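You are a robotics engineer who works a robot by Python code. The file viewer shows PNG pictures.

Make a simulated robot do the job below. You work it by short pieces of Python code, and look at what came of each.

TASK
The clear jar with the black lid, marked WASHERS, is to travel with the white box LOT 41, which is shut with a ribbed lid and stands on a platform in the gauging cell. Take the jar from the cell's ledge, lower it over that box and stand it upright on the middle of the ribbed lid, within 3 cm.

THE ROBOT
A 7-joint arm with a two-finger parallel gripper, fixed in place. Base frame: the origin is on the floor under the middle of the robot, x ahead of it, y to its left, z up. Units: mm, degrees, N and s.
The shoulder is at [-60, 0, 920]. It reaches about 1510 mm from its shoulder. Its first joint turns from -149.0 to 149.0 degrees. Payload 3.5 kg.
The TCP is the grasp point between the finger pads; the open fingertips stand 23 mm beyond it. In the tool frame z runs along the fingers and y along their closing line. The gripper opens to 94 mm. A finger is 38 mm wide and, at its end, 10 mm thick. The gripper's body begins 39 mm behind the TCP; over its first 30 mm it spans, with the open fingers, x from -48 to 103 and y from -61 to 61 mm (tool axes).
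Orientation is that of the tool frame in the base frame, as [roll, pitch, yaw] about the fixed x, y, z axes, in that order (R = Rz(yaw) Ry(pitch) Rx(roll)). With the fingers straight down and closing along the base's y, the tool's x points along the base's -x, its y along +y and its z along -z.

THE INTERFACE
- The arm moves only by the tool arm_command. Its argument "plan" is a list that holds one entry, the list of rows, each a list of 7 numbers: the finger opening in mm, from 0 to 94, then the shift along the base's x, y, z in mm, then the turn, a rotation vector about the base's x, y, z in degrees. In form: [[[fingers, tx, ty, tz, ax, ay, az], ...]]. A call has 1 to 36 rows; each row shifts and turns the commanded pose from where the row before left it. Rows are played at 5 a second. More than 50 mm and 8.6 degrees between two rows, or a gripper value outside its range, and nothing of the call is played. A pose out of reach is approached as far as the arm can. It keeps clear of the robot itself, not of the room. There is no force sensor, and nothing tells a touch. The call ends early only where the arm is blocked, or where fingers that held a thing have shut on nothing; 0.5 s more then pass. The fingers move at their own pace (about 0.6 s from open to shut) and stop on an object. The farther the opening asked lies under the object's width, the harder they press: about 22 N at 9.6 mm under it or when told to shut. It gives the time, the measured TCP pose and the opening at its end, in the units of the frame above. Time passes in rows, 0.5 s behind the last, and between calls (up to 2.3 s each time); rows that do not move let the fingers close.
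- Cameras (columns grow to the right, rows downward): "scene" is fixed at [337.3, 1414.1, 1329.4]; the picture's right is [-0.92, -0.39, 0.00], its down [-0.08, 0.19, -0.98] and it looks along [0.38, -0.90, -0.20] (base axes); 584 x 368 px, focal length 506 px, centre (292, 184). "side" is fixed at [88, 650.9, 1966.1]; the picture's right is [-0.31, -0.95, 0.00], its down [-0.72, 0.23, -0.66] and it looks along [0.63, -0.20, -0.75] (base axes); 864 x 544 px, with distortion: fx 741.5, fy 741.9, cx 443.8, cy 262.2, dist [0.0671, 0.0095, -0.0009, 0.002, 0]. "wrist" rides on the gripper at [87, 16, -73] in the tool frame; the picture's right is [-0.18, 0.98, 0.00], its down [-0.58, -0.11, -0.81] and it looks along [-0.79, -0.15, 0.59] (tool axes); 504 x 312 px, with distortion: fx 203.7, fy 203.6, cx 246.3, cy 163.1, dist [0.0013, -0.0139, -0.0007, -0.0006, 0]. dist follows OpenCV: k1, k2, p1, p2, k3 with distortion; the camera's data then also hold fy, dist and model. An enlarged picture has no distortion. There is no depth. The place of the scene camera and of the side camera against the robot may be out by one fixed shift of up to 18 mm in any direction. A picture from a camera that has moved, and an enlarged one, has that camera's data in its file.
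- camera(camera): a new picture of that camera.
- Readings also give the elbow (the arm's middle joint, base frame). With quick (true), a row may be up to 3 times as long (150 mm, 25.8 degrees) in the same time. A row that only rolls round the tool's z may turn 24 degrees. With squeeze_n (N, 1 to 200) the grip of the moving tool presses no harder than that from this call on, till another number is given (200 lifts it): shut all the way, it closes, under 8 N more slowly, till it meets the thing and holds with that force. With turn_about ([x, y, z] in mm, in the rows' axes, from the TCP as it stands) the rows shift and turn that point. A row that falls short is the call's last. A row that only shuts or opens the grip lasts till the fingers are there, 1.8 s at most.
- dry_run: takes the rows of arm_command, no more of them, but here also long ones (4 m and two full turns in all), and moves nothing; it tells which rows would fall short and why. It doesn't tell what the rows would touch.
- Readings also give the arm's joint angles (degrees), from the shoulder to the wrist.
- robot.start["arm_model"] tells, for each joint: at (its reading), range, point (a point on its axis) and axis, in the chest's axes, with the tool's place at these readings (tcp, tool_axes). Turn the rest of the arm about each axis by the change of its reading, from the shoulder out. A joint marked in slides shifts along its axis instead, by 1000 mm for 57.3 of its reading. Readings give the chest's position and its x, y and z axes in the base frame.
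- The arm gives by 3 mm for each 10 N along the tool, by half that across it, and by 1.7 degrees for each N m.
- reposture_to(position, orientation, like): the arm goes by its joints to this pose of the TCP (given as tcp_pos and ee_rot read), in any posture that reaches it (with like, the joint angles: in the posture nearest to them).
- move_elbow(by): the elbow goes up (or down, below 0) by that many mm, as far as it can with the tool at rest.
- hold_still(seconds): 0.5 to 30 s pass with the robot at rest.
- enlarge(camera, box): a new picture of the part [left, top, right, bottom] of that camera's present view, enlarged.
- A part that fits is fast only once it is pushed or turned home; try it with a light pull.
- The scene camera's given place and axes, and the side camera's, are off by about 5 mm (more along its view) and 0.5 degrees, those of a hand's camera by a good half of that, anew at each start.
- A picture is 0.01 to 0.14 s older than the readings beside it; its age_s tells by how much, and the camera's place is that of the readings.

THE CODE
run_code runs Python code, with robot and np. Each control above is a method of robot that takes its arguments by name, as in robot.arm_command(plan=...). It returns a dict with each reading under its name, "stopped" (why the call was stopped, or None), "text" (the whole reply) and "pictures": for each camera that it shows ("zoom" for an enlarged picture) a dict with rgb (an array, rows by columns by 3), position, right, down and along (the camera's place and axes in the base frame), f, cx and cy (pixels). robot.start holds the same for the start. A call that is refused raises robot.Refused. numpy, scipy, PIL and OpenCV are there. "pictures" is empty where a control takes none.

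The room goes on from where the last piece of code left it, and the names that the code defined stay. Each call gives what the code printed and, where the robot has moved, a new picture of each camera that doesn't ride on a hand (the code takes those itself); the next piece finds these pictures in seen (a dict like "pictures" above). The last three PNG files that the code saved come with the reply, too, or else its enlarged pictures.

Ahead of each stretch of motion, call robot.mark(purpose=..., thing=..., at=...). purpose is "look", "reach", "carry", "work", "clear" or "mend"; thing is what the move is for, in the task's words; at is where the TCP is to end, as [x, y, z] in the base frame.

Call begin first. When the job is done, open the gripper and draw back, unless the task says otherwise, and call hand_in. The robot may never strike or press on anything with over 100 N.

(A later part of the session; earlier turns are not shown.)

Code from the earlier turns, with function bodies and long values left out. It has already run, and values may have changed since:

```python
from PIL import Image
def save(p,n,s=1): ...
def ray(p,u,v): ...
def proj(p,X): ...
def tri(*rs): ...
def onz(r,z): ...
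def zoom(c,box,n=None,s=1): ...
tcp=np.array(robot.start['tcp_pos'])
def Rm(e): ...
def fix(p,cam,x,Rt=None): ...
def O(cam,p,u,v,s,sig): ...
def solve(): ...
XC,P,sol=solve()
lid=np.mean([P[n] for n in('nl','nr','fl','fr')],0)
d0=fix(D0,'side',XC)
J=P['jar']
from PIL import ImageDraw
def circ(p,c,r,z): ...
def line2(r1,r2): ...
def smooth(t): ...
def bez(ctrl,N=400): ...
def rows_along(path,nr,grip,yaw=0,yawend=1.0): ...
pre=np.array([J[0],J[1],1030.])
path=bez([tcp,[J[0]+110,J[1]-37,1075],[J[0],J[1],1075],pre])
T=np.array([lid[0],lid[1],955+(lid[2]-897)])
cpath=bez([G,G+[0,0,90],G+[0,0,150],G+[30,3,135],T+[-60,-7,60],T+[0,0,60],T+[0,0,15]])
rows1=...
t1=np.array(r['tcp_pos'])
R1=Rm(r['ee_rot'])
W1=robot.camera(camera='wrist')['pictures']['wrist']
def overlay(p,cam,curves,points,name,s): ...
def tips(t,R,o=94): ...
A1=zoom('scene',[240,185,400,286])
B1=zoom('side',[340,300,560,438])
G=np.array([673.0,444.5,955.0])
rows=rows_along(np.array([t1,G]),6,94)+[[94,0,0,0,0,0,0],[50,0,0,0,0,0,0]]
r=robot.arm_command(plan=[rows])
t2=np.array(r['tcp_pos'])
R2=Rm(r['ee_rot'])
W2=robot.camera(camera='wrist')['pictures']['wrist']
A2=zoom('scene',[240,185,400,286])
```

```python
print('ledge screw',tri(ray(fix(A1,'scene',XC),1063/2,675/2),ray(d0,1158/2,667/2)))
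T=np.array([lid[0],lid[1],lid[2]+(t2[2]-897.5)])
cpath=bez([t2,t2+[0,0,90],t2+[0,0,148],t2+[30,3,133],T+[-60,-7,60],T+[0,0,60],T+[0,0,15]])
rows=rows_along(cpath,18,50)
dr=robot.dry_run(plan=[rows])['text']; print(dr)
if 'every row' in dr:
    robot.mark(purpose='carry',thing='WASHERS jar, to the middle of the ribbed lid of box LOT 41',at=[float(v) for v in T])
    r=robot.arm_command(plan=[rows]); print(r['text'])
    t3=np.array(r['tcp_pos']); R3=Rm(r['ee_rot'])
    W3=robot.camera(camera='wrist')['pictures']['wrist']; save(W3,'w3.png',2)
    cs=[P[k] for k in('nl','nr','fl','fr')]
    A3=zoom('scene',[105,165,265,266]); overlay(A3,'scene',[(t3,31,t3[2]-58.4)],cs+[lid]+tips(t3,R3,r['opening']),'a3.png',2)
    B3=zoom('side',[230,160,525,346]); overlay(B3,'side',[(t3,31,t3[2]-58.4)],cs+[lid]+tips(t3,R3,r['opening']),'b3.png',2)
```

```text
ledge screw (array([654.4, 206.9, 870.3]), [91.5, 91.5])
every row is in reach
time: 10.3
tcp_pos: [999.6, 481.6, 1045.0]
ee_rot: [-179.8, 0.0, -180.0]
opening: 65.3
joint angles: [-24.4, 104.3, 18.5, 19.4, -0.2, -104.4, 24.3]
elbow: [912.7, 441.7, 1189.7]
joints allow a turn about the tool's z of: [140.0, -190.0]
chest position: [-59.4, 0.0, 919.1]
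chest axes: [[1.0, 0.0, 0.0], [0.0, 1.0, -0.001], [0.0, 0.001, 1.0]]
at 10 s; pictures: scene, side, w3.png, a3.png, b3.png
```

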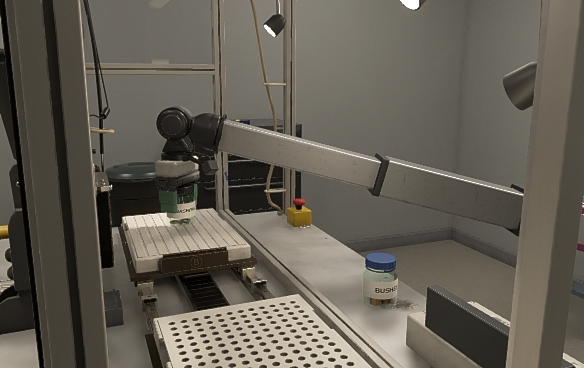

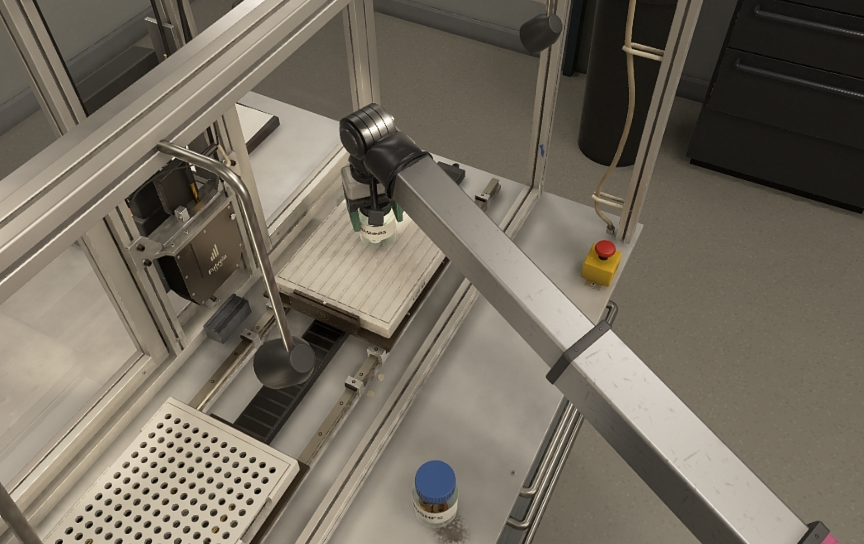

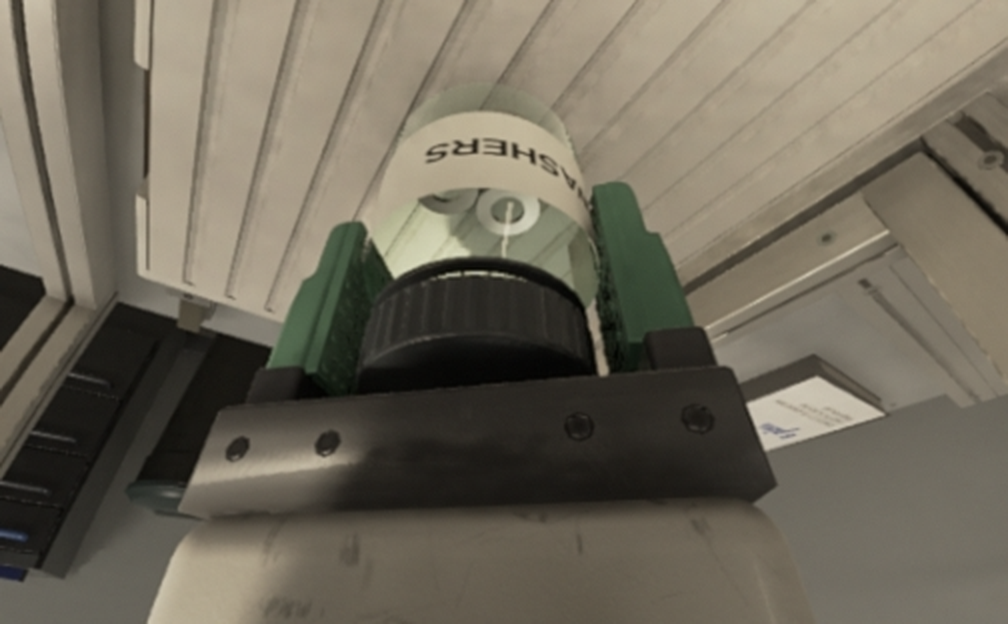

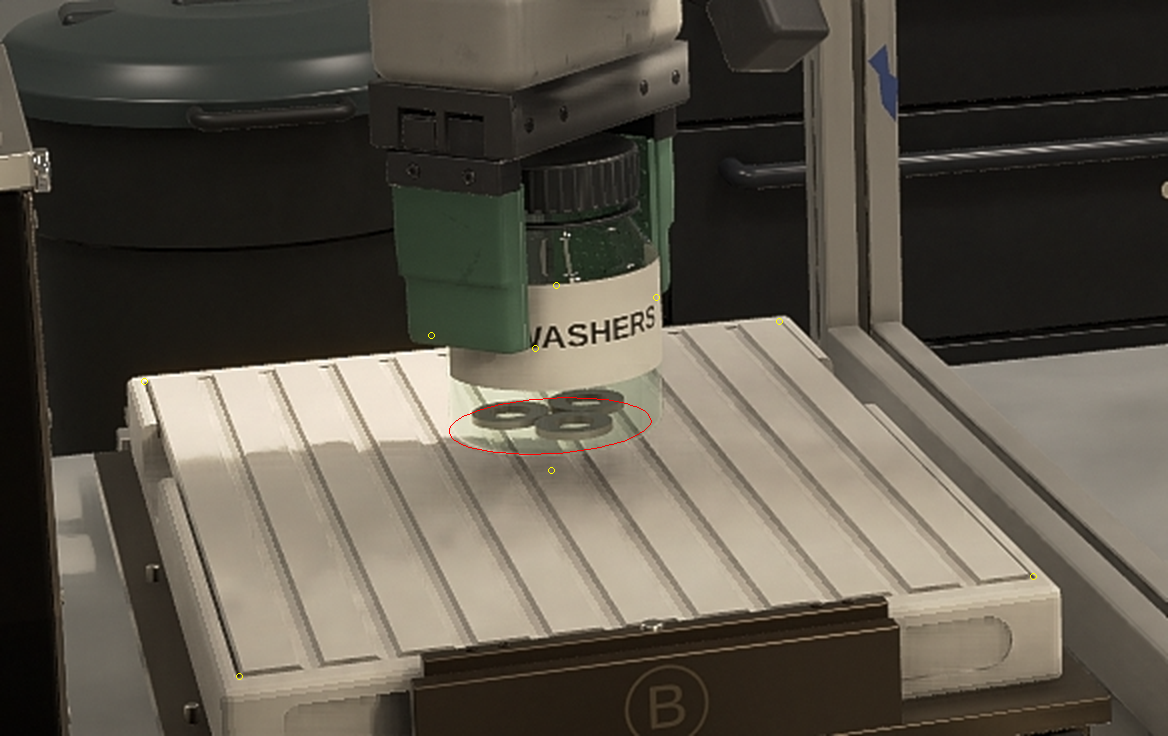

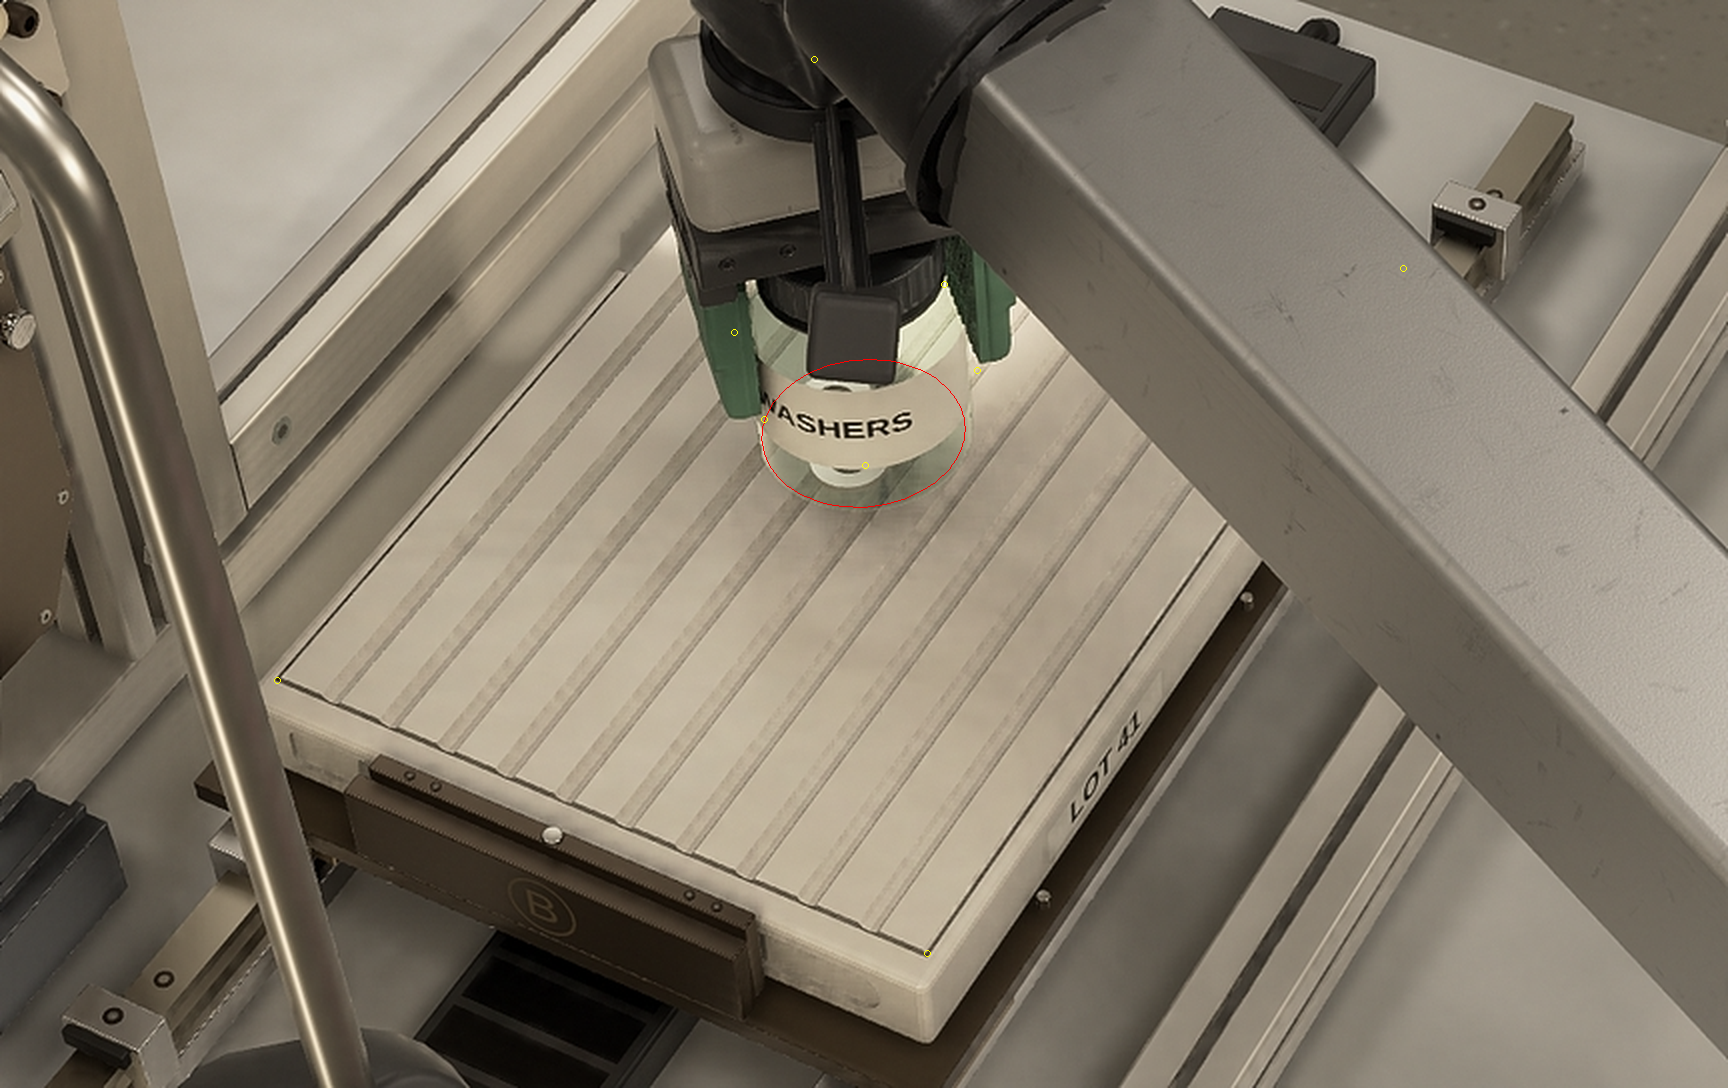

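```python
print('ledge screw',tri(ray(fix(A1,'scene',XC),1063/2,675/2),ray(d0,1026/2,945/2)))
rows=rows_along(np.array([t3,[T[0]+0.5,T[1],T[2]-1.2]]),4,50)
r=robot.arm_command(plan=[rows]); print(r['text'])
t4=np.array(r['tcp_pos']); R4=Rm(r['ee_rot'])
W4=robot.camera(camera='wrist')['pictures']['wrist']; save(W4,'w4.png',2)
A4=zoom('scene',[105,165,265,266]); overlay(A4,'scene',[(lid,31,lid[2])],cs+[lid],'a4.png',2)
A4b=zoom('scene',[131,180,231,243],'a4b.png',2)
```

```text
ledge screw (array([541. , 394.8, 896.5]), [0.0, 0.0])
time: 11.3
tcp_pos: [1000.5, 482.0, 1031.9]
ee_rot: [-179.9, -0.1, -180.0]
opening: 65.3
joint angles: [-24.4, 103.7, 18.4, 19.3, -0.1, -103.8, 24.4]
elbow: [912.8, 442.8, 1181.4]
joints allow a turn about the tool's z of: [140.0, -190.0]
chest position: [-59.6, -0.2, 919.1]
chest axes: [[1.0, 0.0, 0.0003], [0.0, 1.0, -0.0008], [-0.0003, 0.0008, 1.0]]
at 11 s; pictures: scene, side, w4.png, a4.png, a4b.png
```

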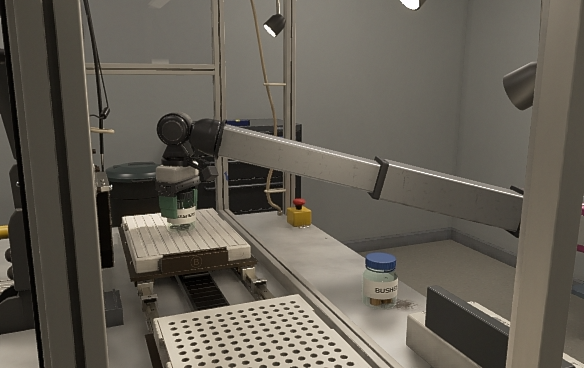

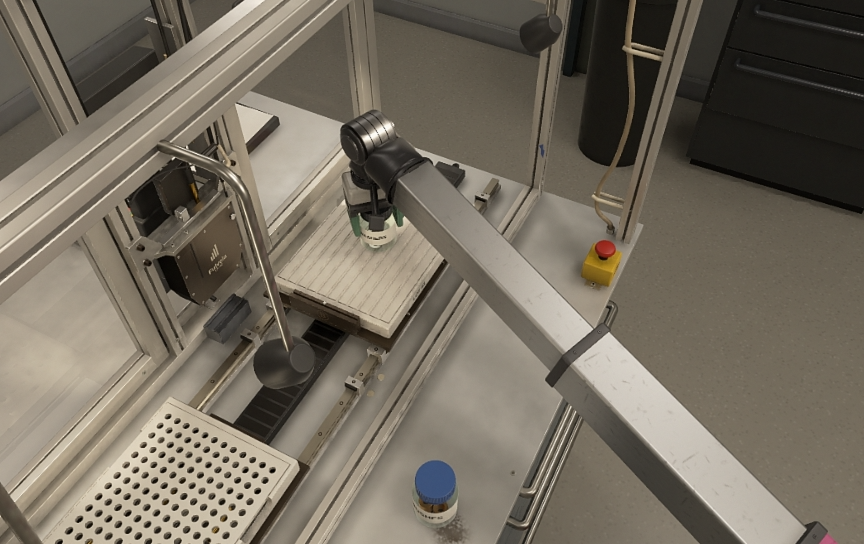

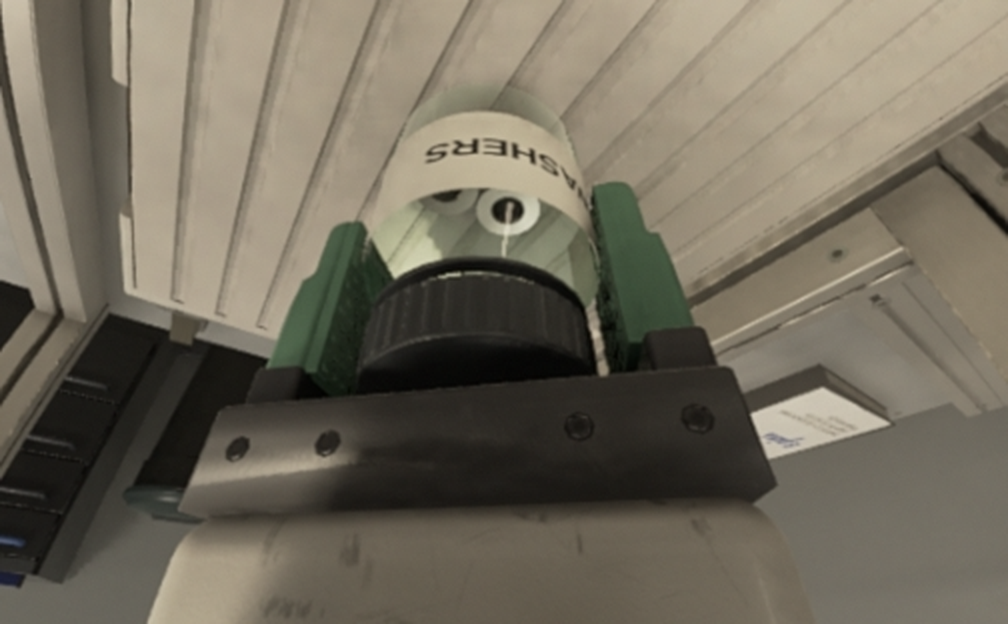

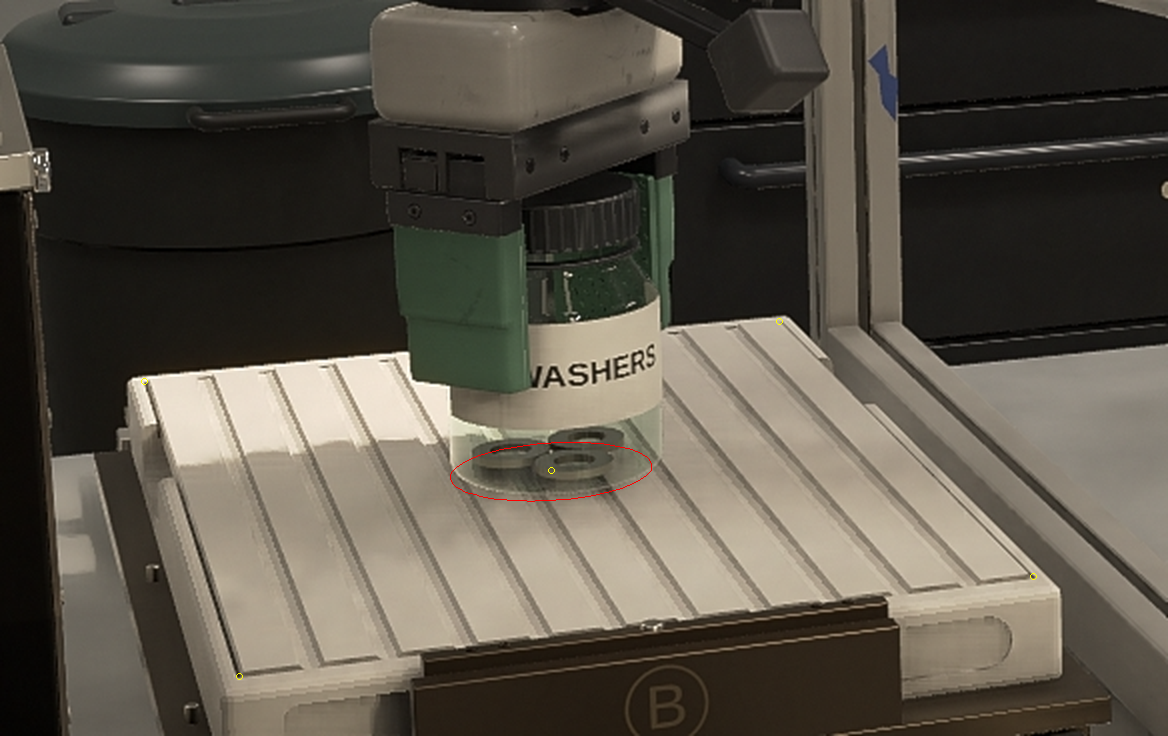

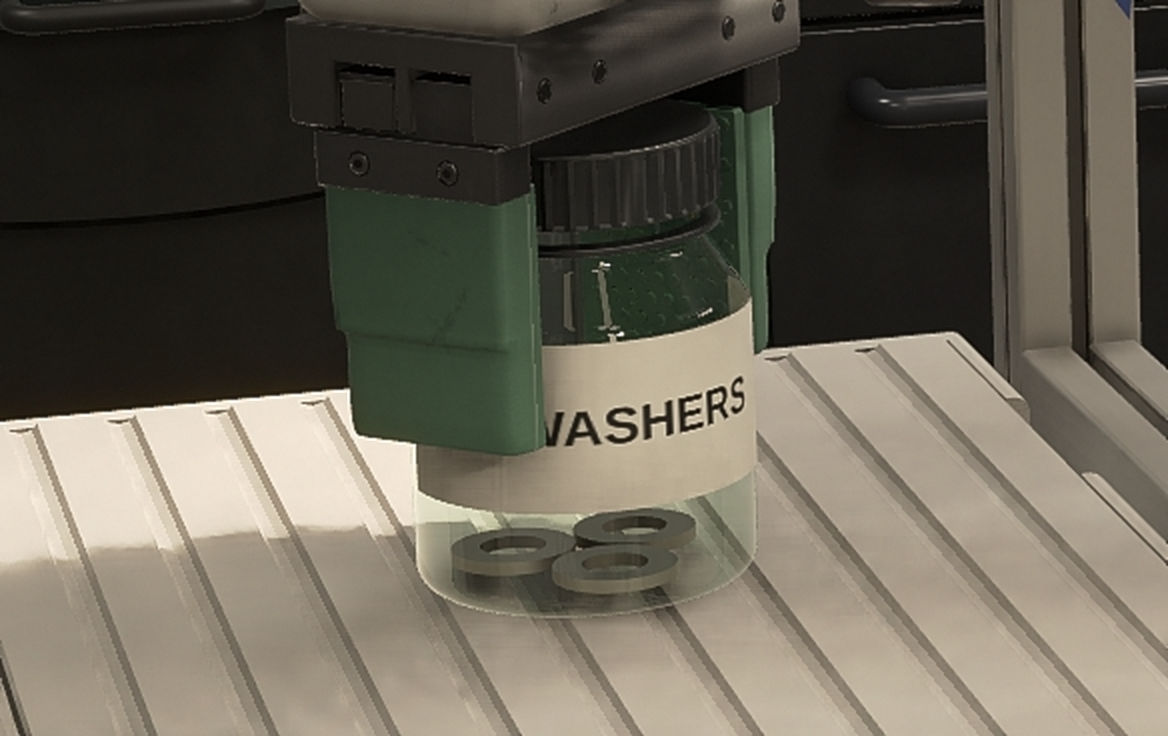

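```python
E=t4+np.array([-90,-41,105])
epath=bez([t4,t4+[0,0,70],t4+[0,0,105],t4+[0,0,108],E])
rows=[[94,0,0,0,0,0,0]]+rows_along(epath,9,94)
print(t4+np.cumsum(np.array(rows)[:,1:4],0))
dr=robot.dry_run(plan=[rows])['text']; print(dr)
if 'every row' in dr:
    robot.mark(purpose='clear',thing='WASHERS jar on the ribbed lid of box LOT 41',at=[float(v) for v in E])
    r=robot.arm_command(plan=[rows]); print(r['text'])
    A5=zoom('scene',[105,165,265,266]); overlay(A5,'scene',[(lid,31,lid[2]),(lid,28,lid[2]+90)],cs+[lid],'a5.png',2)
    B5=zoom('side',[230,160,525,346]); overlay(B5,'side',[(lid,31,lid[2]),(lid,28,lid[2]+90)],cs+[lid],'b5.png',1)
    W5=robot.camera(camera='wrist')['pictures']['wrist']; W5['Rt']=Rm(r['ee_rot']); overlay(W5,'wrist',[(lid,31,lid[2]),(lid,28,lid[2]+90)],[lid],'w5.png',2)
```

```text
[[1000.5  482.  1031.9]
 [1000.5  482.  1038.4]
 [1000.5  482.  1055.7]
 [1000.3  481.9 1080.8]
 [ 998.4  481.  1110.5]
 [ 981.8  473.5 1133.7]
 [ 955.   461.3 1137.5]
 [ 932.2  450.9 1137.5]
 [ 916.4  443.7 1137.1]
 [ 910.5  441.  1136.9]]
every row is in reach
time: 14.1
tcp_pos: [909.0, 441.0, 1134.0]
ee_rot: [-179.8, 0.0, -180.0]
opening: 93.9
joint angles: [-24.4, 110.0, 16.6, 17.4, -0.2, -110.0, 24.4]
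elbow: [824.9, 402.3, 1271.0]
joints allow a turn about the tool's z of: [140.0, 0.0]
chest position: [-59.5, 0.0, 919.1]
chest axes: [[1.0, 0.0, 0.0001], [0.0, 1.0, -0.0009], [-0.0001, 0.0009, 1.0]]
at 14 s; pictures: scene, side, a5.png, b5.png, w5.png
```

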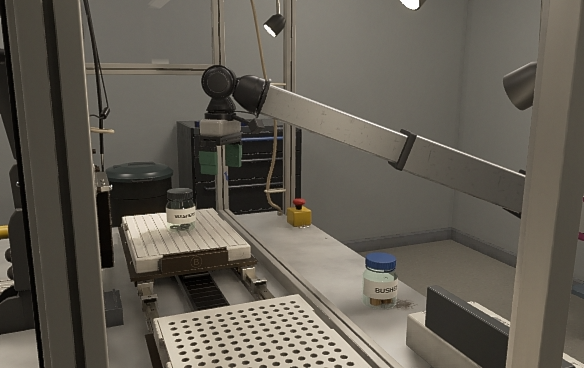

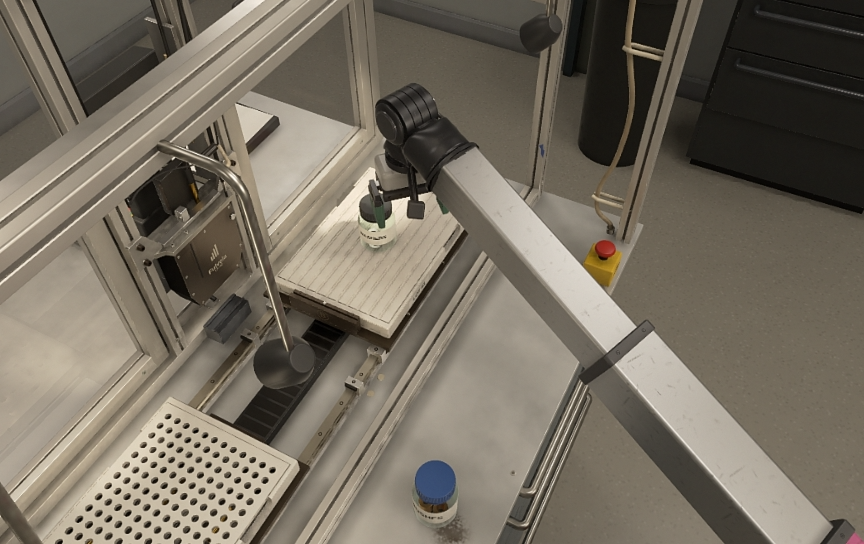

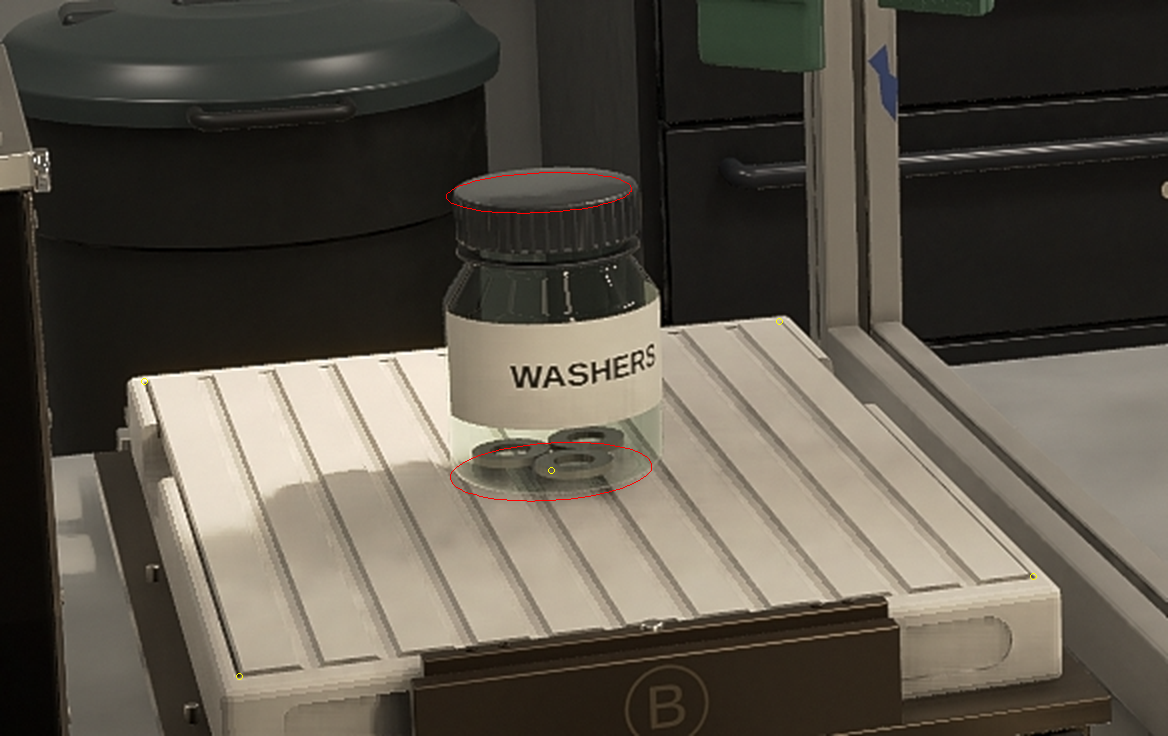

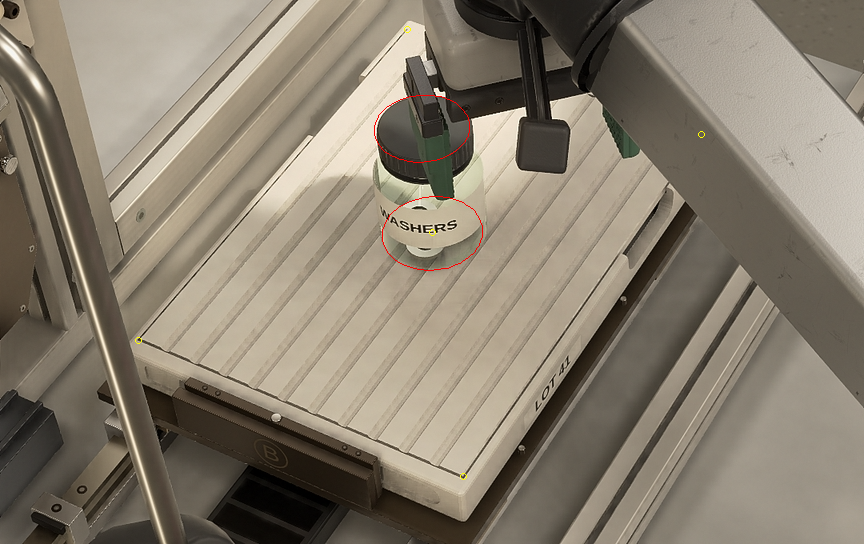

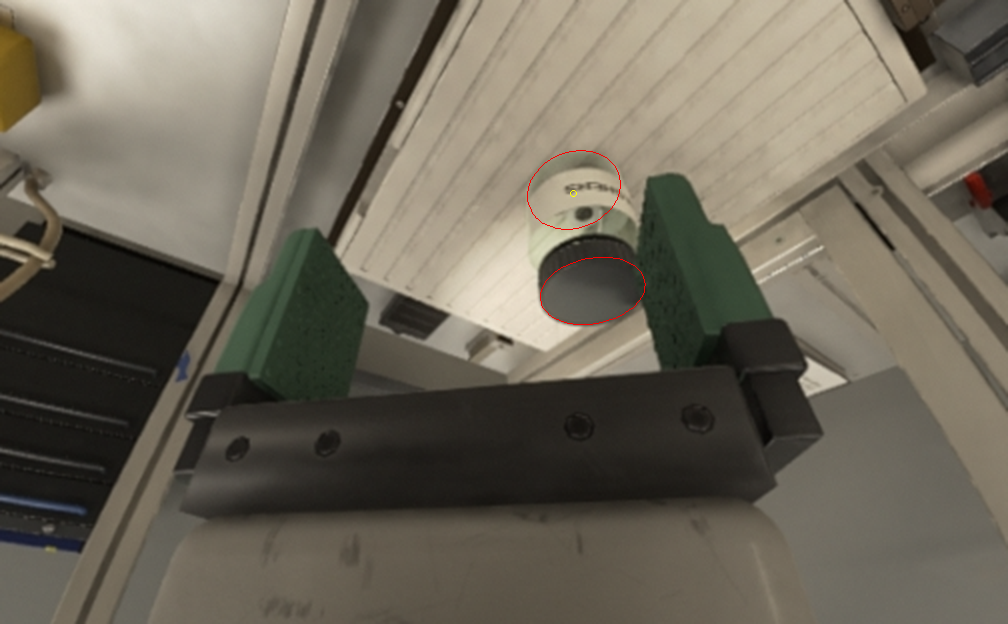

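Request:
hand_in()

```text
Handed in.
```

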